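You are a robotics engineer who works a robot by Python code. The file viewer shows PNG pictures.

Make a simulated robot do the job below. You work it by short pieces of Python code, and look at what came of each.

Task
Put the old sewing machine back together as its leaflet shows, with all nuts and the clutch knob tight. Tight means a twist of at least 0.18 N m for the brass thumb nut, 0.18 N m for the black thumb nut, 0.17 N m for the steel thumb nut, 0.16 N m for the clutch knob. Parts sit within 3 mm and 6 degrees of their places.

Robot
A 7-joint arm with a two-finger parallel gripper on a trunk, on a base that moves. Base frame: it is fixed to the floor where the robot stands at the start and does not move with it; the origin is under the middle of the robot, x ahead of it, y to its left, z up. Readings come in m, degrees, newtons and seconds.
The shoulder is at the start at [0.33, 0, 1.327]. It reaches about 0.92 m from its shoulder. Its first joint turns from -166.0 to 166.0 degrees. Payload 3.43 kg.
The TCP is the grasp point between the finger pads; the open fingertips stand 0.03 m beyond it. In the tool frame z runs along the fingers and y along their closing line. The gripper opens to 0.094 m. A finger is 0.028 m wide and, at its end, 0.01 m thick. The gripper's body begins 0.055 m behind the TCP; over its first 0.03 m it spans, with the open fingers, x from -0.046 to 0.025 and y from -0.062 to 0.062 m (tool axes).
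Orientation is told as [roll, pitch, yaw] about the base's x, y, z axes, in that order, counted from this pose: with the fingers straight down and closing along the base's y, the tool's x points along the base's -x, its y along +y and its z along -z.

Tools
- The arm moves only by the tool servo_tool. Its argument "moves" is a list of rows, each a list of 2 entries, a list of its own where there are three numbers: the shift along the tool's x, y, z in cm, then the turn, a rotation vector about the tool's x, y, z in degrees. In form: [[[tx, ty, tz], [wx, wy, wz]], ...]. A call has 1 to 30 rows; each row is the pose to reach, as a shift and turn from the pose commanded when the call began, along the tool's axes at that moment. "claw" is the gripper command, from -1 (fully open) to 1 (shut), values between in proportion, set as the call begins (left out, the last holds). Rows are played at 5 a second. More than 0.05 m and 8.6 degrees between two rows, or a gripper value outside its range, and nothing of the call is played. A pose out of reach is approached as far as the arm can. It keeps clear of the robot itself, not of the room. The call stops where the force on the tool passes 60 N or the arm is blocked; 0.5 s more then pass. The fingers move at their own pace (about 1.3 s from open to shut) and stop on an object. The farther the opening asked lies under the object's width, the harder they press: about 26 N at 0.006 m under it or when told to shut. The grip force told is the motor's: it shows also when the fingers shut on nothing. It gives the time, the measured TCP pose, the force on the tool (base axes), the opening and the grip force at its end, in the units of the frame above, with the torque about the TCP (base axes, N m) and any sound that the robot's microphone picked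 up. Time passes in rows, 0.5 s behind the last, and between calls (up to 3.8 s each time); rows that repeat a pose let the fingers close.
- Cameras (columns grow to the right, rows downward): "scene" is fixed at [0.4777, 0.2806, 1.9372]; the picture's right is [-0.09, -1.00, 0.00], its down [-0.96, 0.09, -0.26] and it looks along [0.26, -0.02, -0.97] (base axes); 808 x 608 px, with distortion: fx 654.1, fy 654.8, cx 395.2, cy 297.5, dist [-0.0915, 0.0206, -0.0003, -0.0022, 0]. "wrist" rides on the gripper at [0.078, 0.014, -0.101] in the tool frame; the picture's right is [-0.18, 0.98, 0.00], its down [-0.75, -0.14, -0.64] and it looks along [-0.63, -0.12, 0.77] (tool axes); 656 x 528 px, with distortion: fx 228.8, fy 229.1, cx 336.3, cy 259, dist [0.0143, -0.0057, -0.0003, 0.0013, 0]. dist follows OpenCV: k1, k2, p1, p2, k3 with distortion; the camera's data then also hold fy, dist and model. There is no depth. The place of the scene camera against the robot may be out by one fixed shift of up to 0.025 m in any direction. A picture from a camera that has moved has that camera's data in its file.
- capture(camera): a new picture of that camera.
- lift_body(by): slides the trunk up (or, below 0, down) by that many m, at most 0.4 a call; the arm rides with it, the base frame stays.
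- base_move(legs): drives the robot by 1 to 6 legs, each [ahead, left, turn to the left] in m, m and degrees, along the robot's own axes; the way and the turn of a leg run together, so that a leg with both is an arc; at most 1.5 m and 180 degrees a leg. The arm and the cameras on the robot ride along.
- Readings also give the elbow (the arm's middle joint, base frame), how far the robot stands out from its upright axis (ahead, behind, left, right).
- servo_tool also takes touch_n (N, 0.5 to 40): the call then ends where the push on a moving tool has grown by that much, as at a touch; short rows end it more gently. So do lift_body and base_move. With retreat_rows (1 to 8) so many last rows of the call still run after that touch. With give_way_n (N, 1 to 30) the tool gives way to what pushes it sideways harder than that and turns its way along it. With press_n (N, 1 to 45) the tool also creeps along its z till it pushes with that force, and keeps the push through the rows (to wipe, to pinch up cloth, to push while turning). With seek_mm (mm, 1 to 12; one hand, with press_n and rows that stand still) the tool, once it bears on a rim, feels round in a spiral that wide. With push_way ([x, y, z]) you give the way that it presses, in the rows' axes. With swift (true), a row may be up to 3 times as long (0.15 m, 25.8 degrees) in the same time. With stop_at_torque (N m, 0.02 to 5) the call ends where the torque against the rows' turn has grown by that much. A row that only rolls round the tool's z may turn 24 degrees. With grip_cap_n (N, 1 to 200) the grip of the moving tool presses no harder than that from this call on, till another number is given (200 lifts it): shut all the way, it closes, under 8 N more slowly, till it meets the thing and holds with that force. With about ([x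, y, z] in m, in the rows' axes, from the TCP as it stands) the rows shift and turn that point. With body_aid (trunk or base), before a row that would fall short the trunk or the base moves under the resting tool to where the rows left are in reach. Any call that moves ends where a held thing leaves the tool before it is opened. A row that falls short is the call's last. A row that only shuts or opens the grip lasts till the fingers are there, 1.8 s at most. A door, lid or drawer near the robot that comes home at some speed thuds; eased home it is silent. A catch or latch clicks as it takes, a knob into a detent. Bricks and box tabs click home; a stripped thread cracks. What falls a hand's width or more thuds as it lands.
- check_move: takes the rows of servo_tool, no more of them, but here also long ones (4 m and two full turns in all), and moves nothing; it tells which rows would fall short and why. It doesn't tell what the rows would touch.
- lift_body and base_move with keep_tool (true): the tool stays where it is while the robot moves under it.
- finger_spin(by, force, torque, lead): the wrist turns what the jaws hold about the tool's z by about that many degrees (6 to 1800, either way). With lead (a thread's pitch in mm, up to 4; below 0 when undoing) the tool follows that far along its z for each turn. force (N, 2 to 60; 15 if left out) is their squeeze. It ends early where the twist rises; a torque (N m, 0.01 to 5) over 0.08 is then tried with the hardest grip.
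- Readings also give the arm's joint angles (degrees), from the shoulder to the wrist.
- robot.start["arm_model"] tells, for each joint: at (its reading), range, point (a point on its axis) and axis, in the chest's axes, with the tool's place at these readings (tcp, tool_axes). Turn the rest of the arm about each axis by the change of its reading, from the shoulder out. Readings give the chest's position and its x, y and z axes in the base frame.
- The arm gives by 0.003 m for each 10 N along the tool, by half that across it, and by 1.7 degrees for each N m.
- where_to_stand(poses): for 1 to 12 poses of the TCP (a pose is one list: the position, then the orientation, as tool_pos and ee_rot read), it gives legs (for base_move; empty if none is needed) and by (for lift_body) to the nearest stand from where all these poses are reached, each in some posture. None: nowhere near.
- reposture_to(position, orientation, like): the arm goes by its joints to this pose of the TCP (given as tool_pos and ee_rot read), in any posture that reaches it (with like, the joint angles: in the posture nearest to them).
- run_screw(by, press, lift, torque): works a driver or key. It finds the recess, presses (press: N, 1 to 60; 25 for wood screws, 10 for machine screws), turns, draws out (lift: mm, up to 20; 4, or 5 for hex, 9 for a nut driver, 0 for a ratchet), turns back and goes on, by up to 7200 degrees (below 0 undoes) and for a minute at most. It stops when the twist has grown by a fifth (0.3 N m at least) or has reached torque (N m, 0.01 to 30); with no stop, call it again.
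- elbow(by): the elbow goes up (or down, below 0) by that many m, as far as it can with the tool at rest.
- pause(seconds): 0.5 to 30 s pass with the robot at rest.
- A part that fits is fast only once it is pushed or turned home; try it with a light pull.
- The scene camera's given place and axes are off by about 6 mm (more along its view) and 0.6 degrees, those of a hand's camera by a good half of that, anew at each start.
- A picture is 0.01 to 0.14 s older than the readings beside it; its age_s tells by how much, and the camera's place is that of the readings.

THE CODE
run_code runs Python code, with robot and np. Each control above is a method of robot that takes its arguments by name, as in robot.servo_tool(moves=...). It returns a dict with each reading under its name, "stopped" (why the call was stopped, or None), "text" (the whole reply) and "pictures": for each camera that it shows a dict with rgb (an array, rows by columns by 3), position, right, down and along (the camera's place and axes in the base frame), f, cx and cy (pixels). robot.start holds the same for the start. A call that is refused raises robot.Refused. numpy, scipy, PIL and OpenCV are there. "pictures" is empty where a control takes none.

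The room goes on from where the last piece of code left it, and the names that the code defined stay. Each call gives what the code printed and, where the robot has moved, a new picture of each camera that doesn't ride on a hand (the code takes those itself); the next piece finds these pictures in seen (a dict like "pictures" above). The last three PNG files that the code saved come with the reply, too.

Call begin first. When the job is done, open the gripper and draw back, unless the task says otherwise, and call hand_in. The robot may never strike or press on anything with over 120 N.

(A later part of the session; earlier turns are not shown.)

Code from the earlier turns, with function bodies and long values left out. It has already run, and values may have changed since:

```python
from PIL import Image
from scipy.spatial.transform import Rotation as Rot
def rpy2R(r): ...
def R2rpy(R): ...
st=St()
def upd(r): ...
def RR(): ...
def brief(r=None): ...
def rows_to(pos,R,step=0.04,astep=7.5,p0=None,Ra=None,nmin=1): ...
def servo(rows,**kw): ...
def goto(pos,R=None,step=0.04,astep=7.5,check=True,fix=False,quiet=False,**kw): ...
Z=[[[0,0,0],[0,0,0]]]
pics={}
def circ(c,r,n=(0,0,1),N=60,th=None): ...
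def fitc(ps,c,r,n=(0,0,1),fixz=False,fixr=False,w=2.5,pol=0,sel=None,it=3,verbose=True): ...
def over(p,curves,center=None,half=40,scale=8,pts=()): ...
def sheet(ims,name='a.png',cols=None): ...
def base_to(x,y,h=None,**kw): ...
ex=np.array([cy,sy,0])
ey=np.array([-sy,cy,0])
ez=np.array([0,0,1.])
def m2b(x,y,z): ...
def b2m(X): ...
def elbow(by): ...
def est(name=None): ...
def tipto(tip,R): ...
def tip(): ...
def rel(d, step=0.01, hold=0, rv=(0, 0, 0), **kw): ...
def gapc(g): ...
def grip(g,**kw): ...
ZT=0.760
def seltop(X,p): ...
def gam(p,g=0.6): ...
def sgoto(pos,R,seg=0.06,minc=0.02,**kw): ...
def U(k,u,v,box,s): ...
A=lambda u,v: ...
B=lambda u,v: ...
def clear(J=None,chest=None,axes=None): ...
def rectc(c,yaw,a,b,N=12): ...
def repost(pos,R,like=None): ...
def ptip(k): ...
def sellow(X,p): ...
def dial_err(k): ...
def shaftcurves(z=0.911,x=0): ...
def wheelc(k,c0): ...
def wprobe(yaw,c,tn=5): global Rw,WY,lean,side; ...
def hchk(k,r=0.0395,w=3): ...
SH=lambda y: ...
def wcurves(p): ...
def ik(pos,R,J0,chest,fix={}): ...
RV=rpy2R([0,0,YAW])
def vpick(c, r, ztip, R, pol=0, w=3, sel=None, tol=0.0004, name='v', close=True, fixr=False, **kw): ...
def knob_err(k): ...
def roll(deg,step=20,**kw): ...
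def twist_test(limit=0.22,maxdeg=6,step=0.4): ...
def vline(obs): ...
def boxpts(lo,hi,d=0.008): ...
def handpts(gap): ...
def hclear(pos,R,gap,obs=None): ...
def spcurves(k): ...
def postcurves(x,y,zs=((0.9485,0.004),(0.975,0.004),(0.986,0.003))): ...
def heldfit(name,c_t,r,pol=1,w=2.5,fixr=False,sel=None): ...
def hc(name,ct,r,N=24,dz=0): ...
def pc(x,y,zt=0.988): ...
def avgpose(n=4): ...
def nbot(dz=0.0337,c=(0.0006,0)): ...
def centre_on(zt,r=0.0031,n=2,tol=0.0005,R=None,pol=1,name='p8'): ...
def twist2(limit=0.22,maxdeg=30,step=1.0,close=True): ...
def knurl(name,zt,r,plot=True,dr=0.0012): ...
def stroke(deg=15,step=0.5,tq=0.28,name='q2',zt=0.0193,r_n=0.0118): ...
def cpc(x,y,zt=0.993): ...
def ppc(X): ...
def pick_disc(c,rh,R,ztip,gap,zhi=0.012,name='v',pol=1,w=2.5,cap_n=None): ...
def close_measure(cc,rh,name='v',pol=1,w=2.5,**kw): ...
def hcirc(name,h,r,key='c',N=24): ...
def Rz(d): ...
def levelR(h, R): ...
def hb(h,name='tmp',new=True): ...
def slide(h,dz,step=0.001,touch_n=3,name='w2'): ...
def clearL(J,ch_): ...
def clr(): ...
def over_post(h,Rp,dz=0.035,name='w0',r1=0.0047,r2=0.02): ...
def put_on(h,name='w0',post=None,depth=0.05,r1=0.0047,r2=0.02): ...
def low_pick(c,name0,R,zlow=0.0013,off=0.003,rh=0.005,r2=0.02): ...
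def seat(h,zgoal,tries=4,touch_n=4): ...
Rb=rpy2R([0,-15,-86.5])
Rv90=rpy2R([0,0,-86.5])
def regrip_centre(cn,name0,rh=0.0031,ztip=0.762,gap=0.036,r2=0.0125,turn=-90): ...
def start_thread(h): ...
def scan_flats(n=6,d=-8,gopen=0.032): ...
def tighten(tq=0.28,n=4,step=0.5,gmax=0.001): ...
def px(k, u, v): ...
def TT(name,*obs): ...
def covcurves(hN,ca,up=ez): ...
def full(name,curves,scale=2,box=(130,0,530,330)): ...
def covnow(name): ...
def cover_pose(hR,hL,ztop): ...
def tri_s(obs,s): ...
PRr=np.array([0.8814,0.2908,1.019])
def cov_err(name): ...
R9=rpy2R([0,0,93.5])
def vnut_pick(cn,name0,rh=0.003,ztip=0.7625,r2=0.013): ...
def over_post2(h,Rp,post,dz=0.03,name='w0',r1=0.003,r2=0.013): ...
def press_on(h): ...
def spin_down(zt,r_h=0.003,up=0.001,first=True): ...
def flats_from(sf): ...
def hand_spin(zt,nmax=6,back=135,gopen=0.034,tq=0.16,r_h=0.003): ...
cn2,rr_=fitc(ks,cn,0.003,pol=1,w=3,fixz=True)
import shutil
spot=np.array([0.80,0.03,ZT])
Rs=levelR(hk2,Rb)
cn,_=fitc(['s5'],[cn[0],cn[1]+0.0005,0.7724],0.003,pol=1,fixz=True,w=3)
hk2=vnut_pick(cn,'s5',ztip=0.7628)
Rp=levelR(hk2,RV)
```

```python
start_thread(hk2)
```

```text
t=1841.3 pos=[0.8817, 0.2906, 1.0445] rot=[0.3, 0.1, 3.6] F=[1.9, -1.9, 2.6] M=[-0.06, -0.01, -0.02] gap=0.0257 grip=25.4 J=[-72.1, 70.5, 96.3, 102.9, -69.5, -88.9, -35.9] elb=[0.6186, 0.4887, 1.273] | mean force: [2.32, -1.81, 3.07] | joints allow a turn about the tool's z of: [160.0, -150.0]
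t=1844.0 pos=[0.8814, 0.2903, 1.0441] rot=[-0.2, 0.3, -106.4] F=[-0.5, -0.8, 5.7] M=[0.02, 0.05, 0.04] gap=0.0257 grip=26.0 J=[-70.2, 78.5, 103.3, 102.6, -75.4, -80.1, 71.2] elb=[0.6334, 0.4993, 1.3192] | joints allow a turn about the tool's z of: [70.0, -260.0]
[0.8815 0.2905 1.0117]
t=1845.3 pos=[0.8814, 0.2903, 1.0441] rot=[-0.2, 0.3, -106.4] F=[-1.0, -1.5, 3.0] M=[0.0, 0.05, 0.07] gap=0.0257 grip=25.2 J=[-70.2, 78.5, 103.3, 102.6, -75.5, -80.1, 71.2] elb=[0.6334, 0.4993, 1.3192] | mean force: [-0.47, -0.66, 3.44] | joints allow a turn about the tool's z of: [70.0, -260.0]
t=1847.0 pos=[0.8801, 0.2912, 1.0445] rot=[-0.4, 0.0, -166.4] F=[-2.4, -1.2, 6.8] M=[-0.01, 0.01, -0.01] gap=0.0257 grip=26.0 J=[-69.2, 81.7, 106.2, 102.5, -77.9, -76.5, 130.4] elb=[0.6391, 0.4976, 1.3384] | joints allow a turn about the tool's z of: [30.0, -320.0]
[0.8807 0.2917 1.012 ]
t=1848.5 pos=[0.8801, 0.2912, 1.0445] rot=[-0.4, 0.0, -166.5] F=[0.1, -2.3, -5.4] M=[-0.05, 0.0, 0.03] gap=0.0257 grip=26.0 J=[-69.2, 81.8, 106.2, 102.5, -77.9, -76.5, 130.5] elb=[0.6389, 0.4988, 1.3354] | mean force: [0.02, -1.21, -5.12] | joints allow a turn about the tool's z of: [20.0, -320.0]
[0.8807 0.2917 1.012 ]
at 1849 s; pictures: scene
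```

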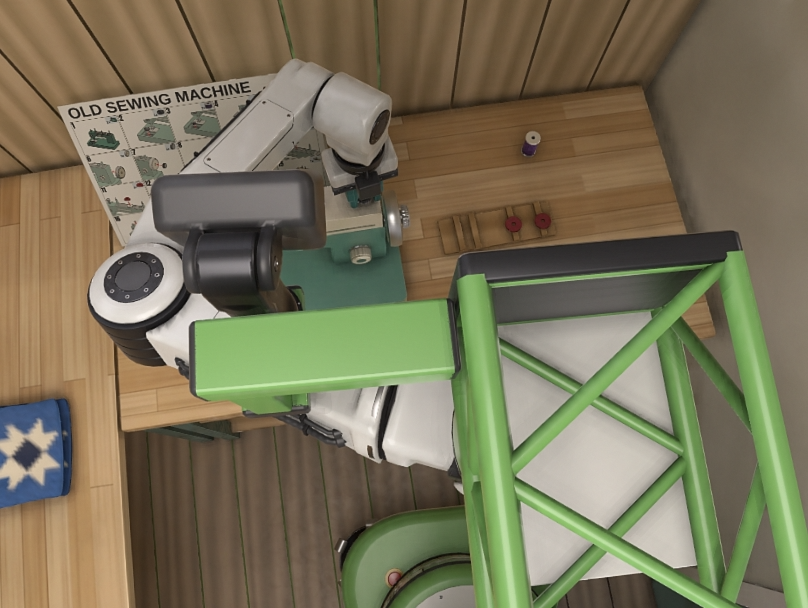

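```python
r=servo(Z*3); F=np.array(r['mean force']); rel([F[0]*0.00015,F[1]*0.00015,F[2]*0.0003],hold=2)
grip(0.036)
yaw=R2rpy(RR())[2]; roll(yaw+80,step=20)
centre_on(0.0203,r=0.003,R=rpy2R([0,0,-80]),pol=1,tol=0.0006,n=2)
sf=scan_flats(6,-8,gopen=0.034); fl=flats_from(sf)
yaw=R2rpy(RR())[2]; goal=fl+45*np.round((-50-fl)/45)-0.5; print(goal); roll(yaw-goal,step=12)
r=hand_spin(0.0208,nmax=11)
print(clr())
```

```text
t=1849.9 pos=[0.88, 0.2912, 1.0445] rot=[-0.3, 0.0, -166.5] F=[2.3, -1.1, 1.0] M=[0.03, -0.01, 0.05] gap=0.0257 grip=26.3 J=[-69.3, 81.7, 106.2, 102.6, -77.8, -76.5, 130.4] elb=[0.6389, 0.4988, 1.3354] | mean force: [1.95, -1.2, -0.65] | joints allow a turn about the tool's z of: [30.0, -320.0]
t=1850.7 pos=[0.8803, 0.2914, 1.044] rot=[-0.4, -0.4, -166.4] F=[-0.1, -0.5, 0.7] M=[-0.02, -0.03, 0.04] gap=0.0361 grip=0.0 J=[-69.0, 81.7, 106.2, 102.1, -78.2, -76.8, 130.7] elb=[0.642, 0.4969, 1.3343] | mean force: [0.71, -0.75, 0.36] | joints allow a turn about the tool's z of: [30.0, -320.0]
t=1852.3 pos=[0.8811, 0.2892, 1.0436] rot=[-0.3, -0.1, -79.8] F=[-0.6, 0.5, -0.2] M=[0.0, -0.02, -0.03] gap=0.0361 grip=0.1 J=[-71.2, 74.7, 100.0, 102.5, -73.0, -84.2, 46.2] elb=[0.629, 0.4962, 1.2945] | joints allow a turn about the tool's z of: [110.0, -230.0]
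p8 held c (tool mm) [ 0.11  0.27 20.3 ] dia 6.29
[0.8812 0.29   1.0436] [ -0.36  -0.02 -79.85]
[(-79.9, 25.5, 0.03), (-71.7, 25.8, 0.02), (-64.1, 25.6, 0.03), (-55.8, 25.0, 0.06), (-48.0, 24.1, 0.0), (-39.9, 25.1, -0.01)]
flats at 41.5 res 0.001 [23.0898  2.6955]
-49.0
t=1868.3 pos=[0.8807, 0.2904, 1.0449] rot=[-0.2, 0.5, -49.2] F=[-0.3, 0.6, 0.8] M=[0.04, -0.01, -0.01] gap=0.0341 grip=0.1 J=[-71.6, 72.2, 97.7, 102.6, -70.9, -87.2, 16.3] elb=[0.6218, 0.4904, 1.2806] | joints allow a turn about the tool's z of: [140.0, -200.0]
p8 held c (tool mm) [-1.08 -0.07 20.8 ] dia 5.97
0 gap 0.0243 0.0243 turned 134.7 M 0.03 F [3.2, -3.3, 0.7] z 1.0441 None
p8 held c (tool mm) [-0.61 -0.05 20.8 ] dia 6.18
1 gap 0.0242 0.0242 turned 135.1 M 0.03 F [1.6, -3.3, 1.4] z 1.0438 None
p8 held c (tool mm) [ 0.12  0.32 20.8 ] dia 6.27
2 gap 0.024 0.024 turned 134.9 M 0.042 F [3.9, -3.3, 0.2] z 1.0427 None
p8 held c (tool mm) [-0.38  0.37 20.8 ] dia 6.32
3 gap 0.0242 0.0242 turned 135.3 M 0.021 F [4.1, -1.4, 0.6] z 1.0423 None
p8 held c (tool mm) [-0.19 -0.8  20.8 ] dia 6.24
4 gap 0.0241 0.0241 turned 135.1 M 0.051 F [-1.5, -3.7, 0.6] z 1.0417 None
p8 held c (tool mm) [ 0.74  0.39 20.8 ] dia 6.11
5 gap 0.0244 0.0244 turned 135.2 M 0.04 F [-0.8, 0.5, 1.8] z 1.0426 None
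p8 held c (tool mm) [-0.66 -0.18 20.8 ] dia 6.32
6 gap 0.0242 0.0242 turned 134.9 M 0.02 F [-0.7, -0.3, 1.5] z 1.0423 None
p8 held c (tool mm) [-0.23  0.37 20.8 ] dia 6.66
7 gap 0.0242 0.0242 turned 135.1 M -0.02 F [-1.8, 1.0, 0.2] z 1.041 None
p8 held c (tool mm) [ 0.37  0.4  20.8 ] dia 6.46
8 gap 0.0241 0.0241 turned 135.1 M 0.021 F [-1.1, -1.5, 1.3] z 1.0412 None
p8 held c (tool mm) [-0.28  0.56 20.8 ] dia 6.94
9 gap 0.0244 0.0244 turned 77.4 M -0.1 F [-1.9, 0.1, 0.9] z 1.0419 stopped in row 18: the torque grew by the amount asked; the commanded pose is now the measured one
{'mach': 0.056, 'leaf': 0.143, 'back': 0.192, 'right': 0.466, 'table': 0.361, 'leafW': 0.203}
at 1975 s; pictures: scene
```

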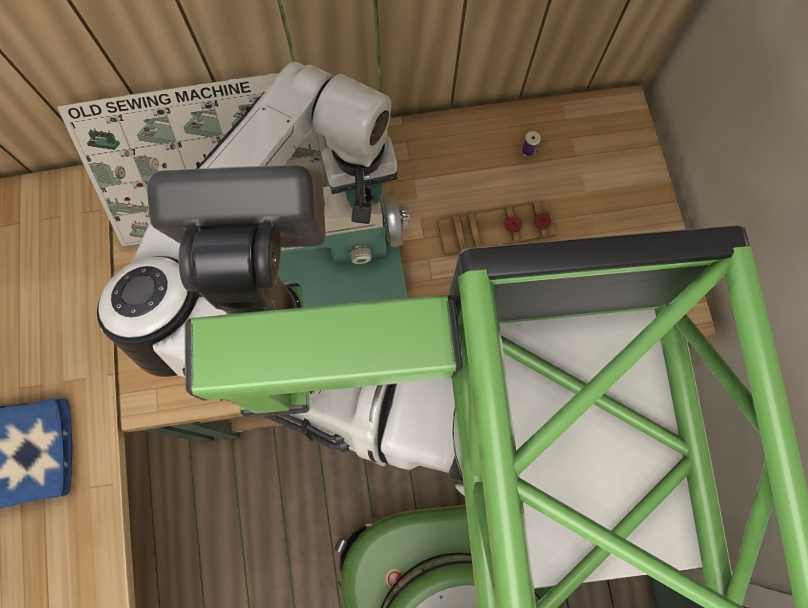

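```python
servo(Z,claw=gapc(0.034)); roll(-45,step=15)
r=tighten(0.30,n=4)
servo(Z,claw=gapc(0.034)); roll(-45,step=15)
log=twist2(0.32,30,1.0,close=True)
print(np.mean([l[2] for l in log[-8:]]),st.r['contact_force'],[l for l in st.r['text'].split('\n') if 'hear' in l or 'sound' in l])
```

```text
t=1976.4 pos=[0.8816, 0.2901, 1.0419] rot=[0.4, -0.2, 53.9] F=[0.3, -0.5, -0.2] M=[0.02, -0.03, 0.0] gap=0.034 grip=0.0 J=[-71.3, 73.4, 100.4, 102.1, -71.3, -84.1, -87.4] elb=[0.6257, 0.4953, 1.2946] | joints allow a turn about the tool's z of: [130.0, -100.0]
gap 0.0242 m0 0.0 F [-0.05, 0.09, 0.3]
turned 14.7 M 0.21 gap 0.0242 F [-0.2, -0.3, -0.1] None []
turned 29.6 M 0.23 gap 0.0242 F [-0.2, -1.1, 0.2] None []
turned 44.3 M 0.299 gap 0.0242 F [-0.7, 0.8, 0.9] None []
turned 59.6 M 0.23 gap 0.0242 F [-1.1, -0.2, -0.5] None []
t=2009.8 pos=[0.8816, 0.2898, 1.0418] rot=[0.0, -0.2, 38.9] F=[-0.1, 0.4, -0.1] M=[0.04, -0.02, -0.02] gap=0.0344 grip=0.1 J=[-71.2, 74.3, 101.4, 102.0, -71.9, -82.5, -72.6] elb=[0.6248, 0.4935, 1.2977] | joints allow a turn about the tool's z of: [110.0, -120.0]
gap 0.0242 m0 -0.03 F [-1.0, 1.2, -0.3] grip 25.8
[(1.0, 0.9, 0.18, 24.2), (2.0, 1.7, 0.17, 24.2), (3.0, 2.9, 0.24, 24.2), (4.0, 4.0, 0.245, 24.2), (5.0, 5.1, 0.235, 24.2), (6.0, 5.8, 0.195, 24.2), (7.0, 6.9, 0.21, 24.2), (8.0, 7.8, 0.23, 24.2), (9.0, 8.8, 0.25, 24.2), (10.0, 9.8, 0.2, 24.2), (11.0, 10.9, 0.145, 24.2), (12.0, 11.7, 0.245, 24.2), (13.0, 12.9, 0.27, 24.2), (14.0, 13.8, 0.235, 24.2), (15.0, 14.9, 0.24, 24.2), (16.0, 15.8, 0.225, 24.2), (17.0, 16.9, 0.25, 24.2), (18.0, 17.6, 0.215, 24.2), (19.0, 18.7, 0.245, 24.2), (20.0, 19.7, 0.235, 24.2), (21.0, 20.6, 0.24, 24.2), (22.0, 21.7, 0.26, 24.2), (23.0, 22.7, 0.265, 24.2), (24.0, 23.7, 0.24, 24.2), (25.0, 24.8, 0.24, 24.2), (26.0, 25.9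, 0.26, 24.2), (27.0, 26.8, 0.255, 24.2), (28.0, 27.8, 0.235, 24.2), (29.0, 28.7, 0.24, 24.2), (30.0, 29.7, 0.28, 24.2)]
0.25187499999999996 [-1.0, -0.1, -0.4] []
at 2042 s; pictures: scene
```

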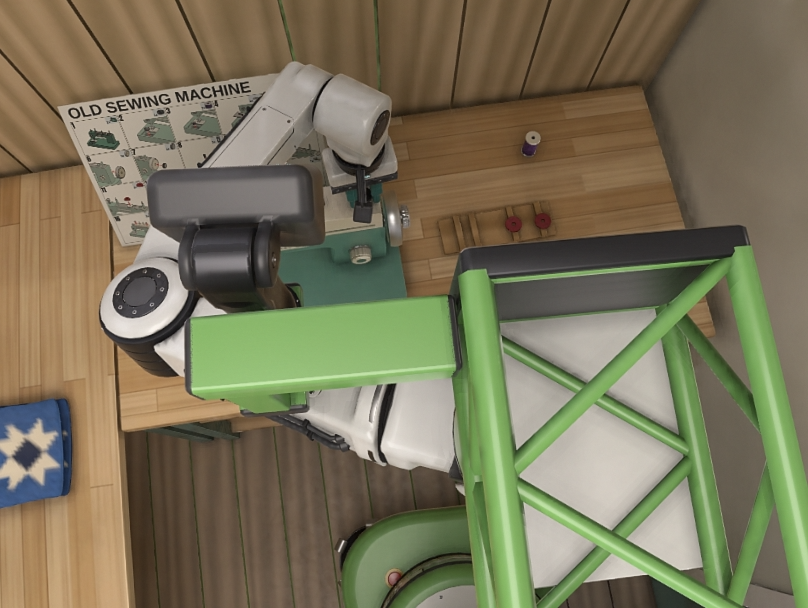

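```python
servo([[[0,0,0],[0,0,-0.4]]]*2)
grip(0.044)
rel([0,0,0.085],step=0.015)
for k in ['w14','w15','w16','w17','w18','n4','n5','n6','n7','n8','n9','n10','q0']:
    print(k,pics[k]['tcp'].round(4),b2m(pics[k]['tcp']).round(4),R2rpy(pics[k]['R']).round(1),pics[k]['R'][:,2].round(3),pics[k].get('gap'))
for n_ in ['SH','Rw','WY','Rk','RK','JK','JW','Jw']:
    if n_ in globals(): print(n_,np.round(globals()[n_],4))
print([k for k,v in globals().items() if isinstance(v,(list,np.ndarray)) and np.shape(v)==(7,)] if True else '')
```

```text
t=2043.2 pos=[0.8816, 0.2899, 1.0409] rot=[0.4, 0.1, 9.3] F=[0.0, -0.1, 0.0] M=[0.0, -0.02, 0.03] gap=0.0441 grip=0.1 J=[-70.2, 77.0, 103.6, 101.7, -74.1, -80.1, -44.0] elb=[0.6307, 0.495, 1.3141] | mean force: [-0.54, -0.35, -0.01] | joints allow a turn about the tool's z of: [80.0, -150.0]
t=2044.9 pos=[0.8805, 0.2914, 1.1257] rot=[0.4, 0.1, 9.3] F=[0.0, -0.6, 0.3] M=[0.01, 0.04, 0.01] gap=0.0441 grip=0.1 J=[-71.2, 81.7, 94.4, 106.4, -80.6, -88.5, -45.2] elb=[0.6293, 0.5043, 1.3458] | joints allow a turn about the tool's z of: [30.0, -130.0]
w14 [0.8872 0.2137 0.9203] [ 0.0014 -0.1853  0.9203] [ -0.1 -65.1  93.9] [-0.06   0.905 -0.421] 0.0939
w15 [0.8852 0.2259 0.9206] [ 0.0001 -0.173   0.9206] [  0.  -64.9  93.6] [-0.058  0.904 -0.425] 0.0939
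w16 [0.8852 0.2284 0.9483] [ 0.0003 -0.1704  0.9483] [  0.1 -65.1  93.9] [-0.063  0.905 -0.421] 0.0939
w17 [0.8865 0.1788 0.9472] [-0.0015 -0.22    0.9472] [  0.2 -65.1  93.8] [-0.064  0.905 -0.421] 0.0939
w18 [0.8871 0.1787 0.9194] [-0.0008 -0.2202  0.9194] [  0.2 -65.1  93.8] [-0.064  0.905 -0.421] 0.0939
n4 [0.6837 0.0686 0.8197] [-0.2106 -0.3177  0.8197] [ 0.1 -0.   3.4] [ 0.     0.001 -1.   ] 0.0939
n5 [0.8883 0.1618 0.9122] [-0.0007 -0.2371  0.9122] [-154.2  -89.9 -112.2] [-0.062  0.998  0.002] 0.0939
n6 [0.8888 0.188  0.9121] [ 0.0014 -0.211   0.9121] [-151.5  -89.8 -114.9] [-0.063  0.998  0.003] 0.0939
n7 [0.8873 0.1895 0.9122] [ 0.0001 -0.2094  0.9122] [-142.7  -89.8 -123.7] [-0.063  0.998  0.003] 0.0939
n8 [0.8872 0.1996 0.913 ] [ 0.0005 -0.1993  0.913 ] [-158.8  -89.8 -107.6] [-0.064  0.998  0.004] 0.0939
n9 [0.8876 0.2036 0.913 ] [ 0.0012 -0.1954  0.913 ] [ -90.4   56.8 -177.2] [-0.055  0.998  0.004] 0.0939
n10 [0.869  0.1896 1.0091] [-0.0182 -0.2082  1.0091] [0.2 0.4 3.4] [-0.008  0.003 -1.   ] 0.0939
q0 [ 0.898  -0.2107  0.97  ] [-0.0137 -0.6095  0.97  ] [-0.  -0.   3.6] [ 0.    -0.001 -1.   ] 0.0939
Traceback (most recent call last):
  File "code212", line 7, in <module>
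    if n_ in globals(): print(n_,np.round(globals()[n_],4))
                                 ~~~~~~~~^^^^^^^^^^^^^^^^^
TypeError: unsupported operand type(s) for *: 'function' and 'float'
at 2045 s; pictures: scene
```

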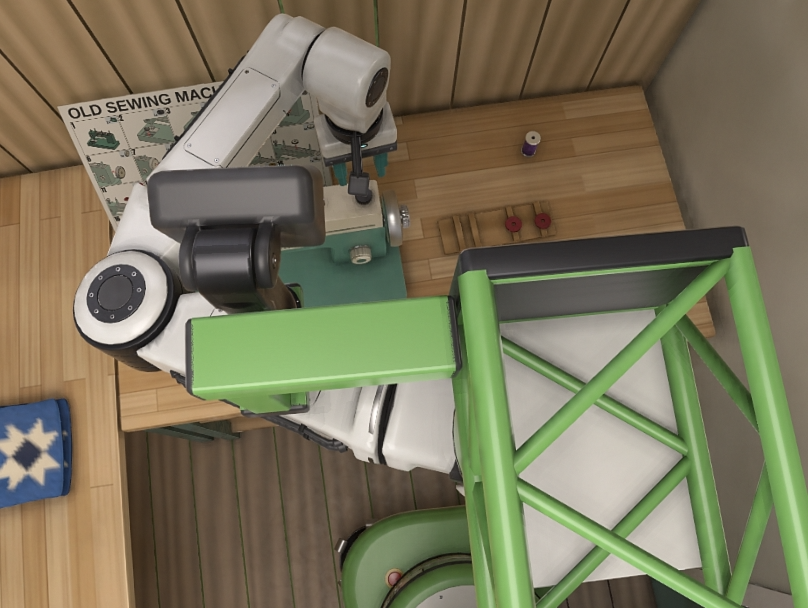

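```python
print(pics['n8']['R'].round(3)); print(pics['n9']['R'].round(3))
for k,v in list(globals().items()):
    try:
        if isinstance(v,(list,np.ndarray)) and np.shape(v)==(7,) and not isinstance(v[0],(tuple,list)): print(k,np.round(v,0))
    except Exception: pass
sheet([Image.fromarray(pics[k]['rgb']) for k in ['n6','n8','n9']])
```

```text
[[ 0.001 -0.998 -0.064]
 [ 0.004 -0.064  0.998]
 [-1.    -0.002  0.004]]
[[ 0.546  0.836 -0.055]
 [ 0.027  0.048  0.998]
 [ 0.837 -0.547  0.004]]
JH [-65.  81.  92. 124. -81. -93. -62.]
J [ -6.  65. 127.  92. -45. -47. -52.]
J0 [-39.  69.  98.  78. -71. -79. -45.]
at 2045 s; pictures: a.png
```

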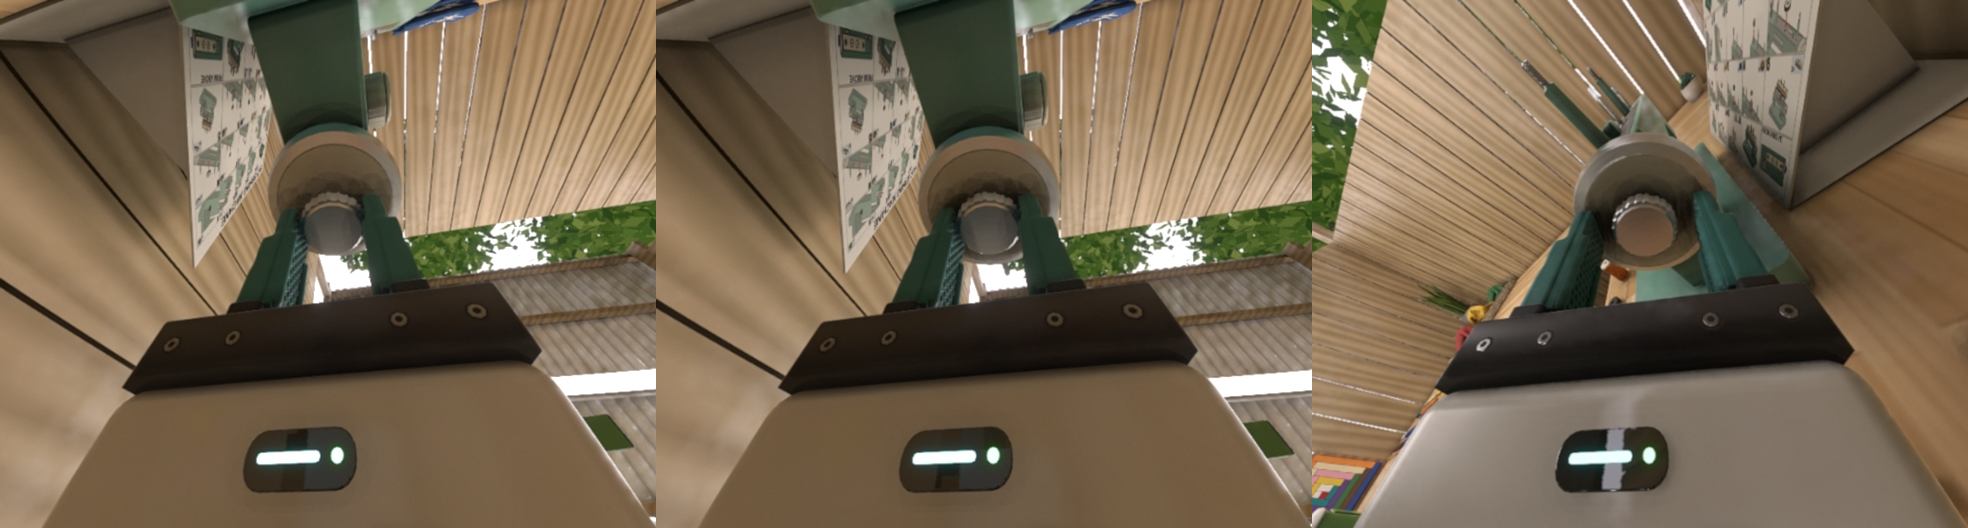

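```python
RK=np.array([-ez,-ex,ey]).T
print(np.linalg.det(RK))
elbow(-0.03)
sgoto([0.85,0.20,1.12],RV)
base_to(0.16,0.02)
sgoto([0.88,0.06,1.06],R9)
sgoto(m2b(0,-0.30,1.0),rpy2R([0,-45,93.5])); print(clr())
c=robot.check_move(moves=rows_to(m2b(0,-0.25,0.913),RK,step=0.1,astep=20)); print(c['text'])
```

```text
1.0
t=2045.7 pos=[0.8813, 0.2917, 1.1258] rot=[0.2, 0.1, 9.4] F=[-0.6, 0.0, 0.4] M=[-0.01, 0.03, -0.01] gap=0.0441 grip=0.1 J=[-71.7, 76.0, 89.9, 106.5, -76.5, -94.3, -43.8] elb=[0.6263, 0.4988, 1.3155]
{'mach': 0.137, 'leaf': 0.212, 'back': 0.191, 'right': 0.466, 'table': 0.446}
t=2047.2 pos=[0.8486, 0.1995, 1.1202] rot=[-0.1, 0.0, 3.7] F=[0.6, -0.2, 0.4] M=[0.02, -0.02, -0.01] gap=0.0441 grip=0.1 J=[-64.4, 73.1, 90.8, 115.9, -74.5, -96.5, -54.5] elb=[0.6636, 0.4708, 1.2987] | joints allow a turn about the tool's z of: [120.0, -120.0]
{'mach': 0.17, 'leaf': 0.257, 'back': 0.217, 'right': 0.466, 'table': 0.441}
t=2048.9 pos=[0.8603, 0.0529, 1.1203] rot=[-0.1, 0.1, 3.7] F=[0.4, -0.1, -0.5] M=[-0.01, -0.05, 0.01] gap=0.0441 grip=0.1 J=[-64.5, 73.1, 90.8, 115.8, -74.6, -96.5, -54.4] elb=[0.6731, 0.3259, 1.2951]
[0.1567, 0.0193, -0.1] [0.4883, 0.0223, 1.4065] [0.802, 0.45, 0.384, 0.322]
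t=2053.2 pos=[0.8806, 0.0579, 1.0608] rot=[0.1, 0.0, 93.2] F=[-0.2, -0.3, -0.8] M=[-0.04, 0.0, -0.02] gap=0.0441 grip=0.1 J=[-65.0, 62.1, 90.3, 109.8, -63.4, -99.0, -136.1] elb=[0.6609, 0.3038, 1.2324] | joints allow a turn about the tool's z of: [200.0, -40.0]
{'mach': 0.126, 'leaf': 0.251, 'back': 0.2, 'right': 0.318, 'table': 0.381}
t=2055.6 pos=[0.8921, 0.0976, 1.002] rot=[0.3, -44.9, 93.5] F=[-0.5, 0.1, 0.1] M=[0.01, -0.01, -0.03] gap=0.0441 grip=0.0 J=[-40.2, 74.6, 113.2, 94.5, -53.2, -109.9, -154.9] elb=[0.7798, 0.2259, 1.2955] | joints allow a turn about the tool's z of: [340.0, -20.0]
{'mach': 0.168, 'leaf': 0.249, 'back': 0.175, 'right': 0.238, 'table': 0.282}
{'mach': 0.168, 'leaf': 0.249, 'back': 0.175, 'right': 0.238, 'table': 0.282, 'leafW': 0.302}
every row is in reach
at 2056 s; pictures: scene
```

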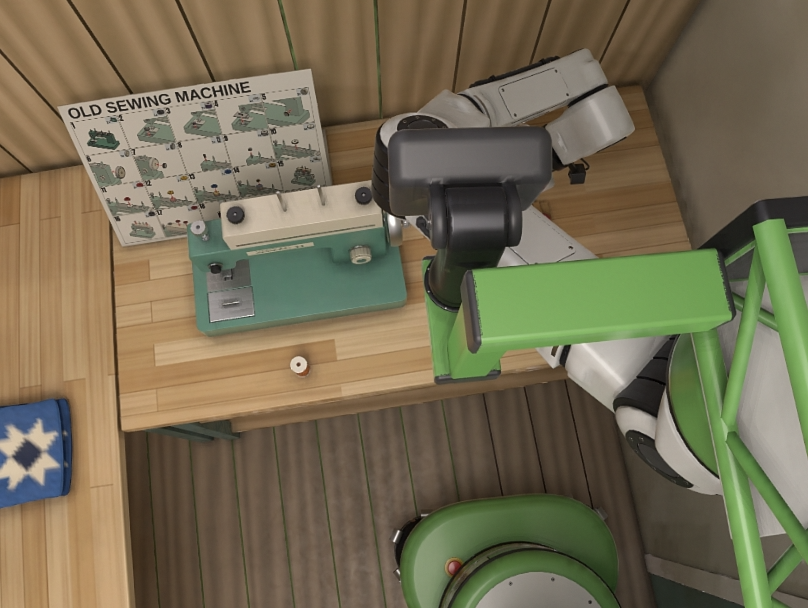

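```python
servo(Z,claw=gapc(0.055))
sgoto(m2b(0,-0.27,0.96),rpy2R([0,-70,93.5])); print(clr())
sgoto(m2b(0,-0.25,0.913),RK); print(clr())
est('x0')
kc=m2b(0.0005,-0.1775,0.9128)
sheet([over('x0',[circ(kc,0.016,n=ey,N=24),circ(m2b(0.0005,-0.162,0.9128),0.046,n=ey,N=36)],center=kc,half=80,scale=5)])
```

```text
t=2057.8 pos=[0.892, 0.1295, 0.9575] rot=[-0.6, -70.1, 94.2] F=[0.9, -0.4, -0.2] M=[-0.03, 0.02, 0.0] gap=0.0552 grip=0.1 J=[-25.9, 72.0, 128.2, 76.1, -51.5, -115.4, -158.9] elb=[0.8117, 0.1465, 1.2701] | joints allow a turn about the tool's z of: [330.0, -10.0]
{'mach': 0.156, 'leaf': 0.252, 'back': 0.172, 'right': 0.223, 'table': 0.19}
{'mach': 0.156, 'leaf': 0.252, 'back': 0.172, 'right': 0.223, 'table': 0.19, 'leafW': 0.298}
t=2058.8 pos=[0.8878, 0.1476, 0.9142] rot=[165.0, -89.8, -71.9] F=[0.5, 0.8, 0.2] M=[0.03, 0.0, -0.02] gap=0.0552 grip=0.1 J=[-10.8, 62.4, 141.8, 49.2, -54.9, -115.3, -156.4] elb=[0.8001, 0.0573, 1.2105] | joints allow a turn about the tool's z of: [330.0, -10.0]
{'mach': 0.141, 'leaf': 0.28, 'back': 0.175, 'right': 0.229, 'table': 0.096}
{'mach': 0.141, 'leaf': 0.28, 'back': 0.175, 'right': 0.229, 'table': 0.096, 'leafW': 0.278}
at 2059 s; pictures: scene, a.png
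```

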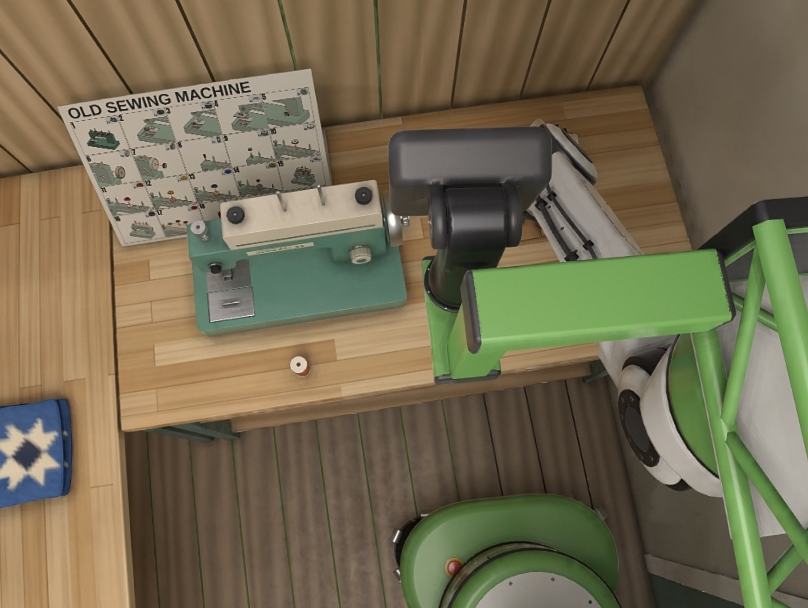

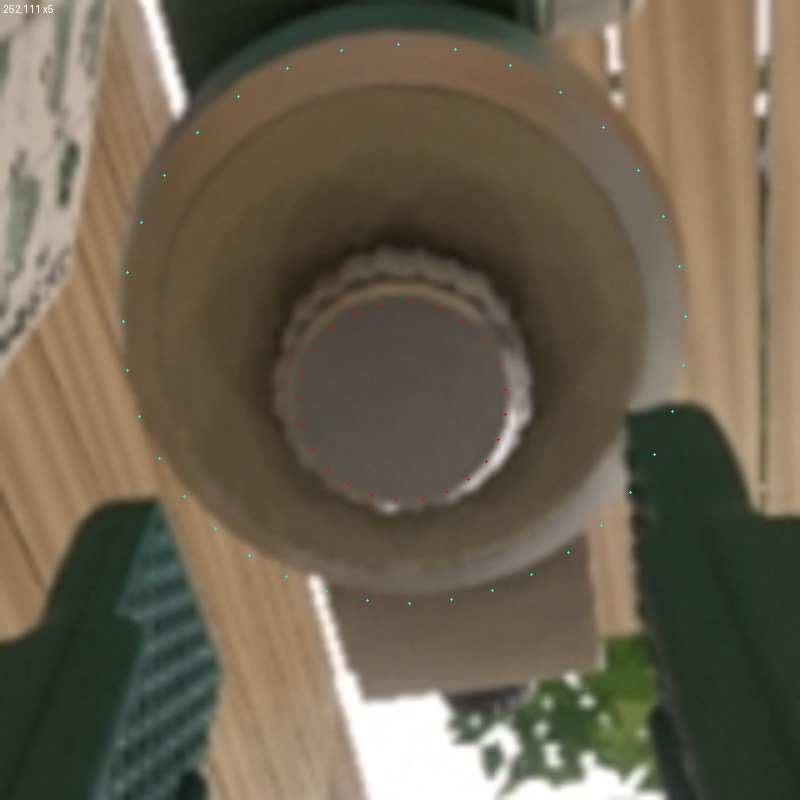

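```python
p=pics['x0']; e=m2b(0.0005,-0.1965,0.9128)-p['tcp']
rel(e,step=0.003,hold=2,touch_n=3); est('x1'); print(b2m(pics['x1']['tcp']).round(4),clr())
out=[]; ang=0
for i in range(6):
    r=servo(Z*2,claw=1); out.append((-ang,round(r['finger_gap']*1000,1),round(-np.array(r['moment'])@RR()[:,2],2),r['mean force']))
    servo(Z,claw=gapc(0.048))
    if i<5: servo([[[0,0,0],[0,0,8]]]); ang+=8
print(out); fl=flats_from(out)
```

```text
t=2063.0 pos=[0.8854, 0.2028, 0.9122] rot=[15.6, -89.9, 77.5] F=[-0.1, 0.0, 0.3] M=[-0.03, 0.04, 0.01] gap=0.0552 grip=0.1 J=[-18.4, 63.1, 142.6, 52.4, -49.2, -113.3, -155.8] elb=[0.7958, 0.1025, 1.2101] | mean force: [-0.51, -0.11, -0.27] | joints allow a turn about the tool's z of: [320.0, -10.0]
[ 0.0003 -0.1947  0.912 ] {'mach': 0.086, 'leaf': 0.241, 'back': 0.175, 'right': 0.283, 'table': 0.095, 'leafW': 0.229}
[(0, 38.4, 0.02, [-0.43, -0.13, 0.01]), (-8, 39.4, 0.01, [-0.71, 0.7, 0.83]), (-16, 39.3, 0.02, [-0.4, 0.05, -0.07]), (-24, 38.5, -0.03, [1.08, -0.36, 0.53]), (-32, 36.8, -0.11, [0.67, -0.49, 0.2]), (-40, 37.7, 0.04, [1.46, 0.01, -0.41])]
flats at 10.5 res 0.037 [42.7769 -3.3391]
at 2081 s; pictures: scene
```

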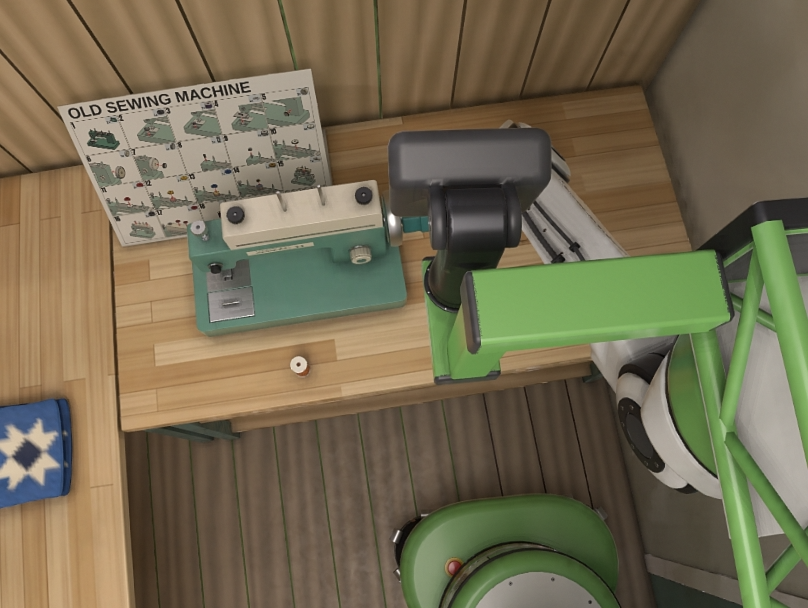

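```python
servo([[[0,0,0],[0,0,-5]]]*2)
log=twist2(0.30,10,1.0,close=True)
print(np.mean([l[2] for l in log[-6:]]),st.r['contact_force'],[l for l in st.r['text'].split('\n') if 'hear' in l or 'sound' in l])
```

```text
gap 0.0365 m0 -0.068 F [1.1, 0.1, 0.7] grip 26.2
[(1.0, 0.4, 0.281, 36.5), (2.0, 0.6, 0.674, 36.5)]
0.47750000000000004 [2.7, 0.5, -0.5] []
at 2084 s; pictures: scene
```

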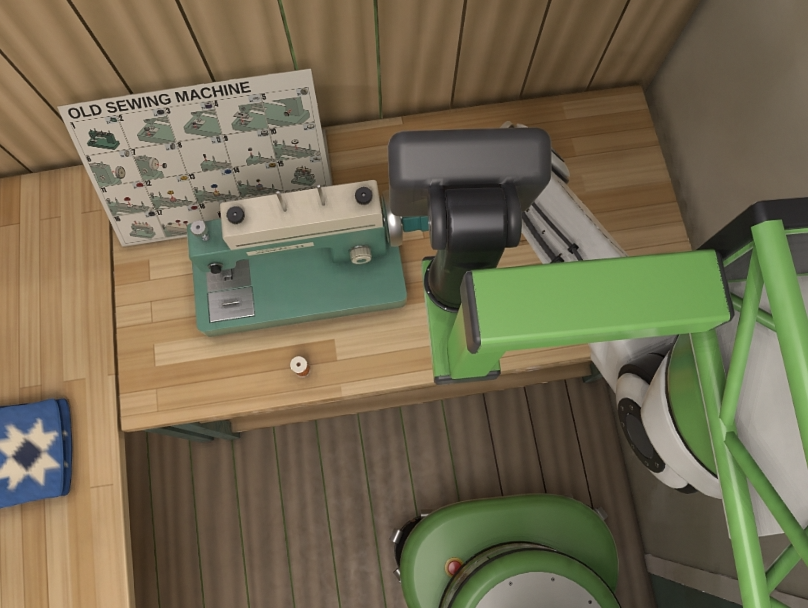

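```python
r=servo([[[0,0,0],[0,0,-1.2]]]*2); brief(r)
grip(0.055)
rel(-0.055*ey,step=0.01)
sgoto(m2b(0,-0.25,0.915),RK)
sgoto(m2b(0,-0.28,0.97),rpy2R([0,-65,93.5]))
sgoto(m2b(0,-0.31,1.05),rpy2R([0,-20,93.5]))
sgoto([0.86,0.08,1.10],R9)
print(st.r['joint angles'],st.r['elbow'])
```

```text
t=2084.8 pos=[0.8872, 0.2018, 0.9123] rot=[89.4, -54.2, 3.7] F=[1.7, -1.1, 1.0] M=[-0.07, -0.28, -0.16] gap=0.0365 grip=26.4 J=[-17.0, 64.1, 145.0, 52.4, -52.8, -111.9, -121.1] elb=[0.8009, 0.0963, 1.2162] | joints allow a turn about the tool's z of: [290.0, -50.0]
t=2086.0 pos=[0.8858, 0.2027, 0.9124] rot=[89.6, -53.9, 3.7] F=[0.5, 0.0, 0.1] M=[0.0, 0.0, -0.02] gap=0.0547 grip=0.2 J=[-17.1, 64.1, 145.1, 52.6, -52.9, -112.0, -120.7] elb=[0.8009, 0.0963, 1.2162] | mean force: [1.74, -0.17, -2.09] | joints allow a turn about the tool's z of: [290.0, -50.0]
t=2087.6 pos=[0.8902, 0.1469, 0.9131] rot=[89.5, -53.9, 3.7] F=[-1.1, -0.1, -0.3] M=[0.0, -0.02, 0.02] gap=0.0547 grip=0.0 J=[-10.6, 62.2, 141.4, 48.8, -54.9, -114.9, -120.0] elb=[0.7979, 0.0544, 1.2093] | joints allow a turn about the tool's z of: [290.0, -50.0]
t=2089.7 pos=[0.8909, 0.1481, 0.9159] rot=[-96.9, -89.7, -169.8] F=[0.0, 0.4, 0.1] M=[0.01, 0.02, 0.01] gap=0.0547 grip=0.1 J=[-10.9, 62.9, 141.9, 49.9, -55.4, -115.4, -156.9] elb=[0.8014, 0.0602, 1.2121] | joints allow a turn about the tool's z of: [330.0, -10.0]
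{'mach': 0.142, 'leaf': 0.281, 'back': 0.175, 'right': 0.227, 'table': 0.098}
t=2091.5 pos=[0.8909, 0.1191, 0.9686] rot=[0.3, -65.2, 93.2] F=[-1.0, -0.1, -0.9] M=[-0.02, -0.01, 0.02] gap=0.0547 grip=0.1 J=[-23.6, 77.9, 132.9, 79.9, -61.3, -108.4, -162.9] elb=[0.826, 0.1401, 1.3008] | joints allow a turn about the tool's z of: [330.0, -10.0]
{'mach': 0.167, 'leaf': 0.273, 'back': 0.173, 'right': 0.219, 'table': 0.21}
t=2094.2 pos=[0.8931, 0.0893, 1.0489] rot=[0.0, -20.4, 93.2] F=[-0.4, 0.0, 0.2] M=[-0.01, 0.02, 0.06] gap=0.0547 grip=0.0 J=[-51.6, 84.7, 109.1, 104.8, -69.3, -90.8, -150.5] elb=[0.7462, 0.2909, 1.3569] | joints allow a turn about the tool's z of: [10.0, -30.0]
{'mach': 0.193, 'leaf': 0.282, 'back': 0.176, 'right': 0.301, 'table': 0.363}
t=2095.9 pos=[0.8578, 0.0798, 1.1005] rot=[-0.2, 0.0, 93.7] F=[0.8, 0.0, 0.1] M=[0.01, 0.01, 0.02] gap=0.0547 grip=0.0 J=[-66.6, 83.5, 101.0, 114.9, -79.3, -82.7, -143.3] elb=[0.6666, 0.3461, 1.3576] | joints allow a turn about the tool's z of: [0.0, -30.0]
{'mach': 0.205, 'leaf': 0.31, 'back': 0.216, 'right': 0.319, 'table': 0.421}
[-66.6, 83.5, 101.0, 114.9, -79.3, -82.7, -143.3] [0.6666, 0.3461, 1.3576]
at 2096 s; pictures: scene
```

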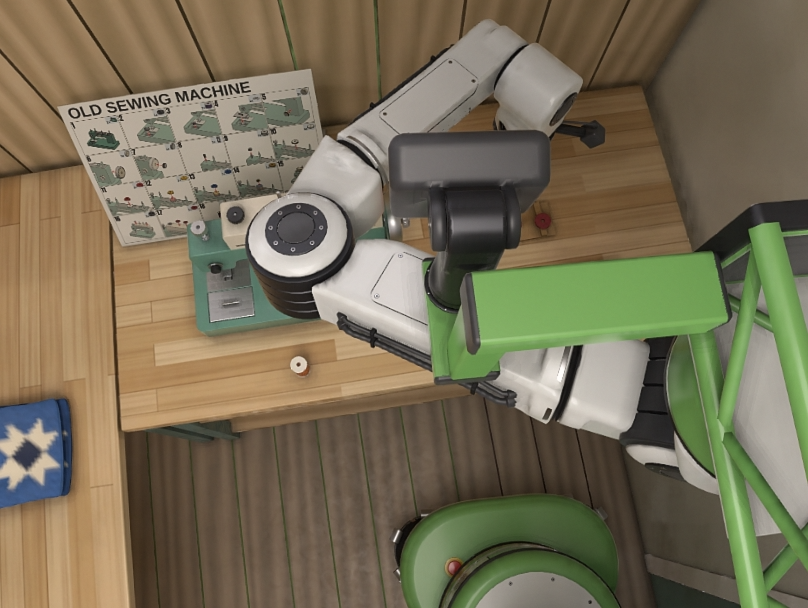

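```python
elbow(-0.07)
sgoto([0.83,0.06,1.125],rpy2R([0,0,60]))
base_to(0.13,0.34)
servo(Z,claw=gapc(0.034))
Rs=rpy2R([0,0,97])
sgoto([0.85,0.54,1.125],Rs)
sgoto([0.8650,0.5530,1.06],Rs)
goto([0.8650,0.5530,1.035],Rs,touch_n=4)
est('p8'); e=np.array([0.8650,0.5530,1.013])-pics['p8']['tcp']
rel(e,step=0.003,hold=2,touch_n=3)
centre_on(0.0193,R=Rs,pol=1,tol=0.0006)
sheet([over('p8',[hc('p8',[0,0,0.0193],0.003),hc('p8',[0,0,0.0193],0.0117)],half=70,scale=5)],'a.png'); print(clr())
```

```text
t=2096.8 pos=[0.8583, 0.0805, 1.099] rot=[-0.2, 0.1, 93.7] F=[0.6, -0.1, -0.2] M=[-0.02, 0.0, -0.01] gap=0.0547 grip=0.1 J=[-68.8, 71.9, 93.3, 114.8, -72.1, -94.5, -139.6] elb=[0.6502, 0.3364, 1.2911]
{'mach': 0.17, 'leaf': 0.289, 'back': 0.218, 'right': 0.319, 'table': 0.421}
t=2098.8 pos=[0.8298, 0.0608, 1.125] rot=[0.0, -0.1, 60.2] F=[-0.4, -0.6, 0.0] M=[0.03, 0.04, 0.02] gap=0.0547 grip=0.1 J=[-68.1, 75.7, 93.5, 121.6, -75.9, -94.6, -113.7] elb=[0.6564, 0.34, 1.3139] | joints allow a turn about the tool's z of: [80.0, -60.0]
{'mach': 0.194, 'leaf': 0.31, 'back': 0.243, 'right': 0.319, 'table': 0.446}
t=2101.3 pos=[0.8018, 0.3792, 1.1244] rot=[0.0, 0.0, 60.3] F=[0.1, -0.6, 0.4] M=[0.01, -0.02, -0.02] gap=0.0547 grip=0.1 J=[-68.1, 75.6, 93.5, 121.5, -75.9, -94.6, -113.7] elb=[0.6302, 0.66, 1.3126]
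[0.1303, 0.3401, 0.2] [0.4586, 0.3405, 1.4067] [0.772, 0.45, 0.397, 0.343]
t=2105.4 pos=[0.8491, 0.5403, 1.1254] rot=[0.1, 0.2, 96.6] F=[0.0, 0.1, -0.1] M=[0.02, 0.0, 0.01] gap=0.0337 grip=0.1 J=[-80.6, 76.3, 89.3, 103.1, -76.9, -93.7, -118.8] elb=[0.5542, 0.6932, 1.3169] | joints allow a turn about the tool's z of: [100.0, -60.0]
{'mach': 0.161, 'leaf': 0.213, 'back': 0.219, 'right': 0.639, 'table': 0.445}
t=2106.7 pos=[0.867, 0.5534, 1.0592] rot=[-0.1, 0.1, 96.6] F=[0.6, 0.3, 0.2] M=[0.02, -0.04, 0.0] gap=0.0337 grip=0.0 J=[-79.5, 71.2, 93.6, 95.7, -70.9, -88.2, -113.9] elb=[0.5627, 0.6772, 1.2861] | joints allow a turn about the tool's z of: [170.0, -70.0]
{'mach': 0.117, 'leaf': 0.149, 'back': 0.207, 'right': 0.638, 'table': 0.38}
t=2108.1 pos=[0.8645, 0.554, 1.0356] rot=[-0.2, 0.0, 97.2] F=[-0.2, 0.0, -0.7] M=[0.02, -0.01, 0.0] gap=0.0337 grip=0.0 J=[-79.8, 69.1, 95.1, 94.5, -68.7, -86.7, -113.5] elb=[0.5563, 0.6763, 1.2741] | joints allow a turn about the tool's z of: [200.0, -80.0]
t=2110.2 pos=[0.8643, 0.552, 1.012] rot=[-0.2, 0.0, 97.2] F=[1.0, 0.4, -0.2] M=[0.0, 0.0, 0.03] gap=0.0337 grip=0.1 J=[-79.5, 67.9, 97.1, 93.0, -67.4, -84.4, -113.2] elb=[0.5597, 0.6692, 1.2665] | mean force: [0.28, 0.41, -0.15] | joints allow a turn about the tool's z of: [230.0, -80.0]
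p8 held c (tool mm) [-0.57  0.18 19.3 ] dia 6.23
[0.8653 0.5525 1.0126] [-0.2  0.  97.2]
{'mach': 0.073, 'leaf': 0.114, 'back': 0.21, 'right': 0.639, 'table': 0.333, 'leafW': 0.194}
at 2110 s; pictures: scene, a.png
```

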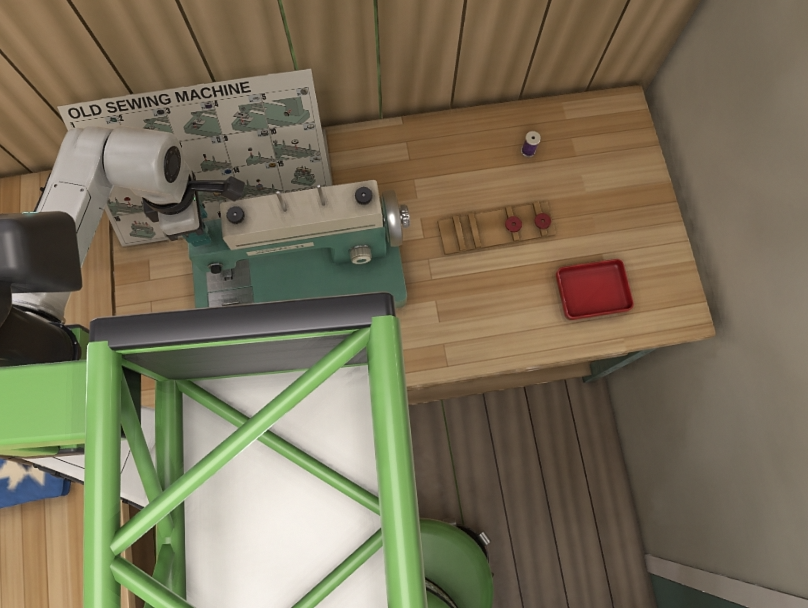

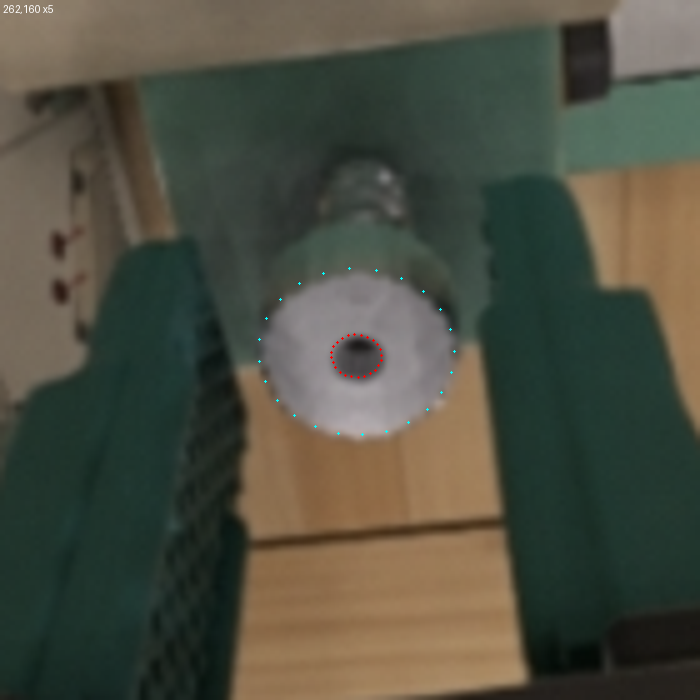

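```python
def home(maxdeg=30,step=0.8,limit=0.30):
    r=servo(Z*3,claw=1); R1=RR(); print('gap',r['finger_gap'],'m0',round(-np.array(r['moment'])@R1[:,2],3),'F',r['mean force'])
    tot=0; log=[]; ok=False
    while tot<maxdeg-1e-6:
        r=servo([[[0,0,0],[0,0,step]]]*2); tot+=step; m1=-np.array(r['moment'])@RR()[:,2]; snd=[l for l in r['text'].split('\n') if 'hear' in l or 'sound' in l]
        r2=upd(robot.pause(seconds=1.0)); m2=-np.array(r2['moment'])@RR()[:,2]
        a=Rot.from_matrix(R1.T@RR()).as_rotvec(degrees=True)[2]; log.append((round(float(a),1),round(float(m1),2),round(float(m2),2)))
        if snd: print(snd); break
        if m2>limit:
            r3=upd(robot.pause(seconds=3.0)); m3=-np.array(r3['moment'])@RR()[:,2]; print('after 3 s',round(m3,2))
            if m3>limit-0.04: ok=True; break
        if r['finger_gap']>gap0max: break
    print(log,'gap',r['finger_gap'],'F',r['contact_force']); return ok,log
gap0max=0.0235
ok,log=home(30)
```

```text
gap 0.0226 m0 0.08 F [0.06, 0.16, -0.01]
[(0.7, 0.28, 0.18), (1.5, 0.32, 0.18), (2.3, 0.29, 0.11), (3.2, 0.29, 0.18), (3.9, 0.32, 0.14), (4.7, 0.34, 0.15), (5.4, 0.24, 0.11), (6.1, 0.26, 0.17), (6.9, 0.29, 0.17), (7.6, 0.29, 0.14), (8.5, 0.25, 0.14), (9.3, 0.27, 0.14), (10.1, 0.27, 0.15), (10.9, 0.3, 0.18), (11.7, 0.23, 0.14), (12.3, 0.23, 0.14), (13.2, 0.25, 0.13), (14.3, 0.37, 0.13), (15.0, 0.31, 0.14), (15.7, 0.3, 0.11), (16.5, 0.31, 0.14), (17.4, 0.36, 0.13), (18.2, 0.28, 0.19), (19.0, 0.3, 0.27), (19.8, 0.3, 0.19), (20.4, 0.37, 0.17), (21.3, 0.26, 0.18), (22.1, 0.29, 0.22), (22.8, 0.31, 0.15), (23.7, 0.26, 0.13), (24.5, 0.38, 0.2), (25.1, 0.29, 0.13), (26.1, 0.34, 0.16), (26.7, 0.37, 0.19), (27.7, 0.33, 0.24), (28.4, 0.29, 0.11), (29.3, 0.36, 0.21), (30.0, 0.33, 0.19)] gap 0.0226 F [-1.5, -1.4, 0.1]
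at 2169 s; pictures: scene
```

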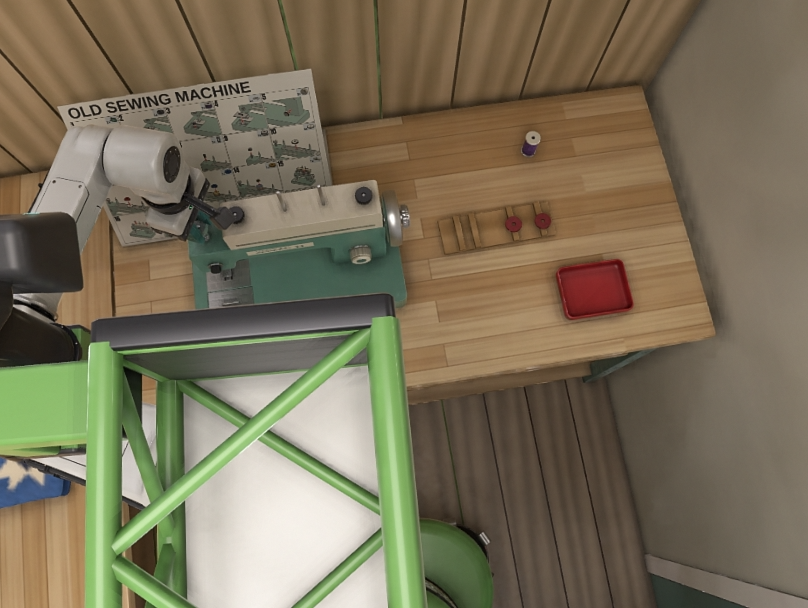

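```python
import inspect
brief(st.r) if 'brief' in globals() else None
print(st.r['text'])
```

```text
t=2168.8 pos=[0.8641, 0.5525, 1.0118] rot=[0.2, 0.0, 67.3] F=[-0.6, -0.8, -0.2] M=[0.01, 0.06, 0.19] gap=0.0226 grip=26.1 J=[-78.8, 70.7, 99.6, 92.7, -70.1, -81.9, -84.3] elb=[0.5628, 0.6781, 1.2758] | mean force: [-1.36, -0.94, 0.23]
time_s: 2168.8
tool_pos: [0.8641, 0.5525, 1.0118]
ee_rot: [0.2, 0.0, 67.3]
contact_force: [-0.6, -0.8, -0.2]
mean force: [-1.36, -0.94, 0.23]
moment: [0.01, 0.06, 0.19]
finger_gap: 0.0226
grip_force: 26.1
joint angles: [-78.8, 70.7, 99.6, 92.7, -70.1, -81.9, -84.3]
elbow: [0.5628, 0.6781, 1.2758]
trunk travel left (down, up): [-0.602, 0.008]
robot x, y, heading: [0.1303, 0.3398, 0.2]
stands out: [0.796, 0.45, 0.408, 0.342]
chest position: [0.459, 0.3419, 1.4041]
chest axes: [[1.0, -0.0017, -0.0002], [0.0017, 1.0, -0.0001], [0.0002, 0.0001, 1.0]]
at 2169 s; pictures: none, as the robot has not moved
```

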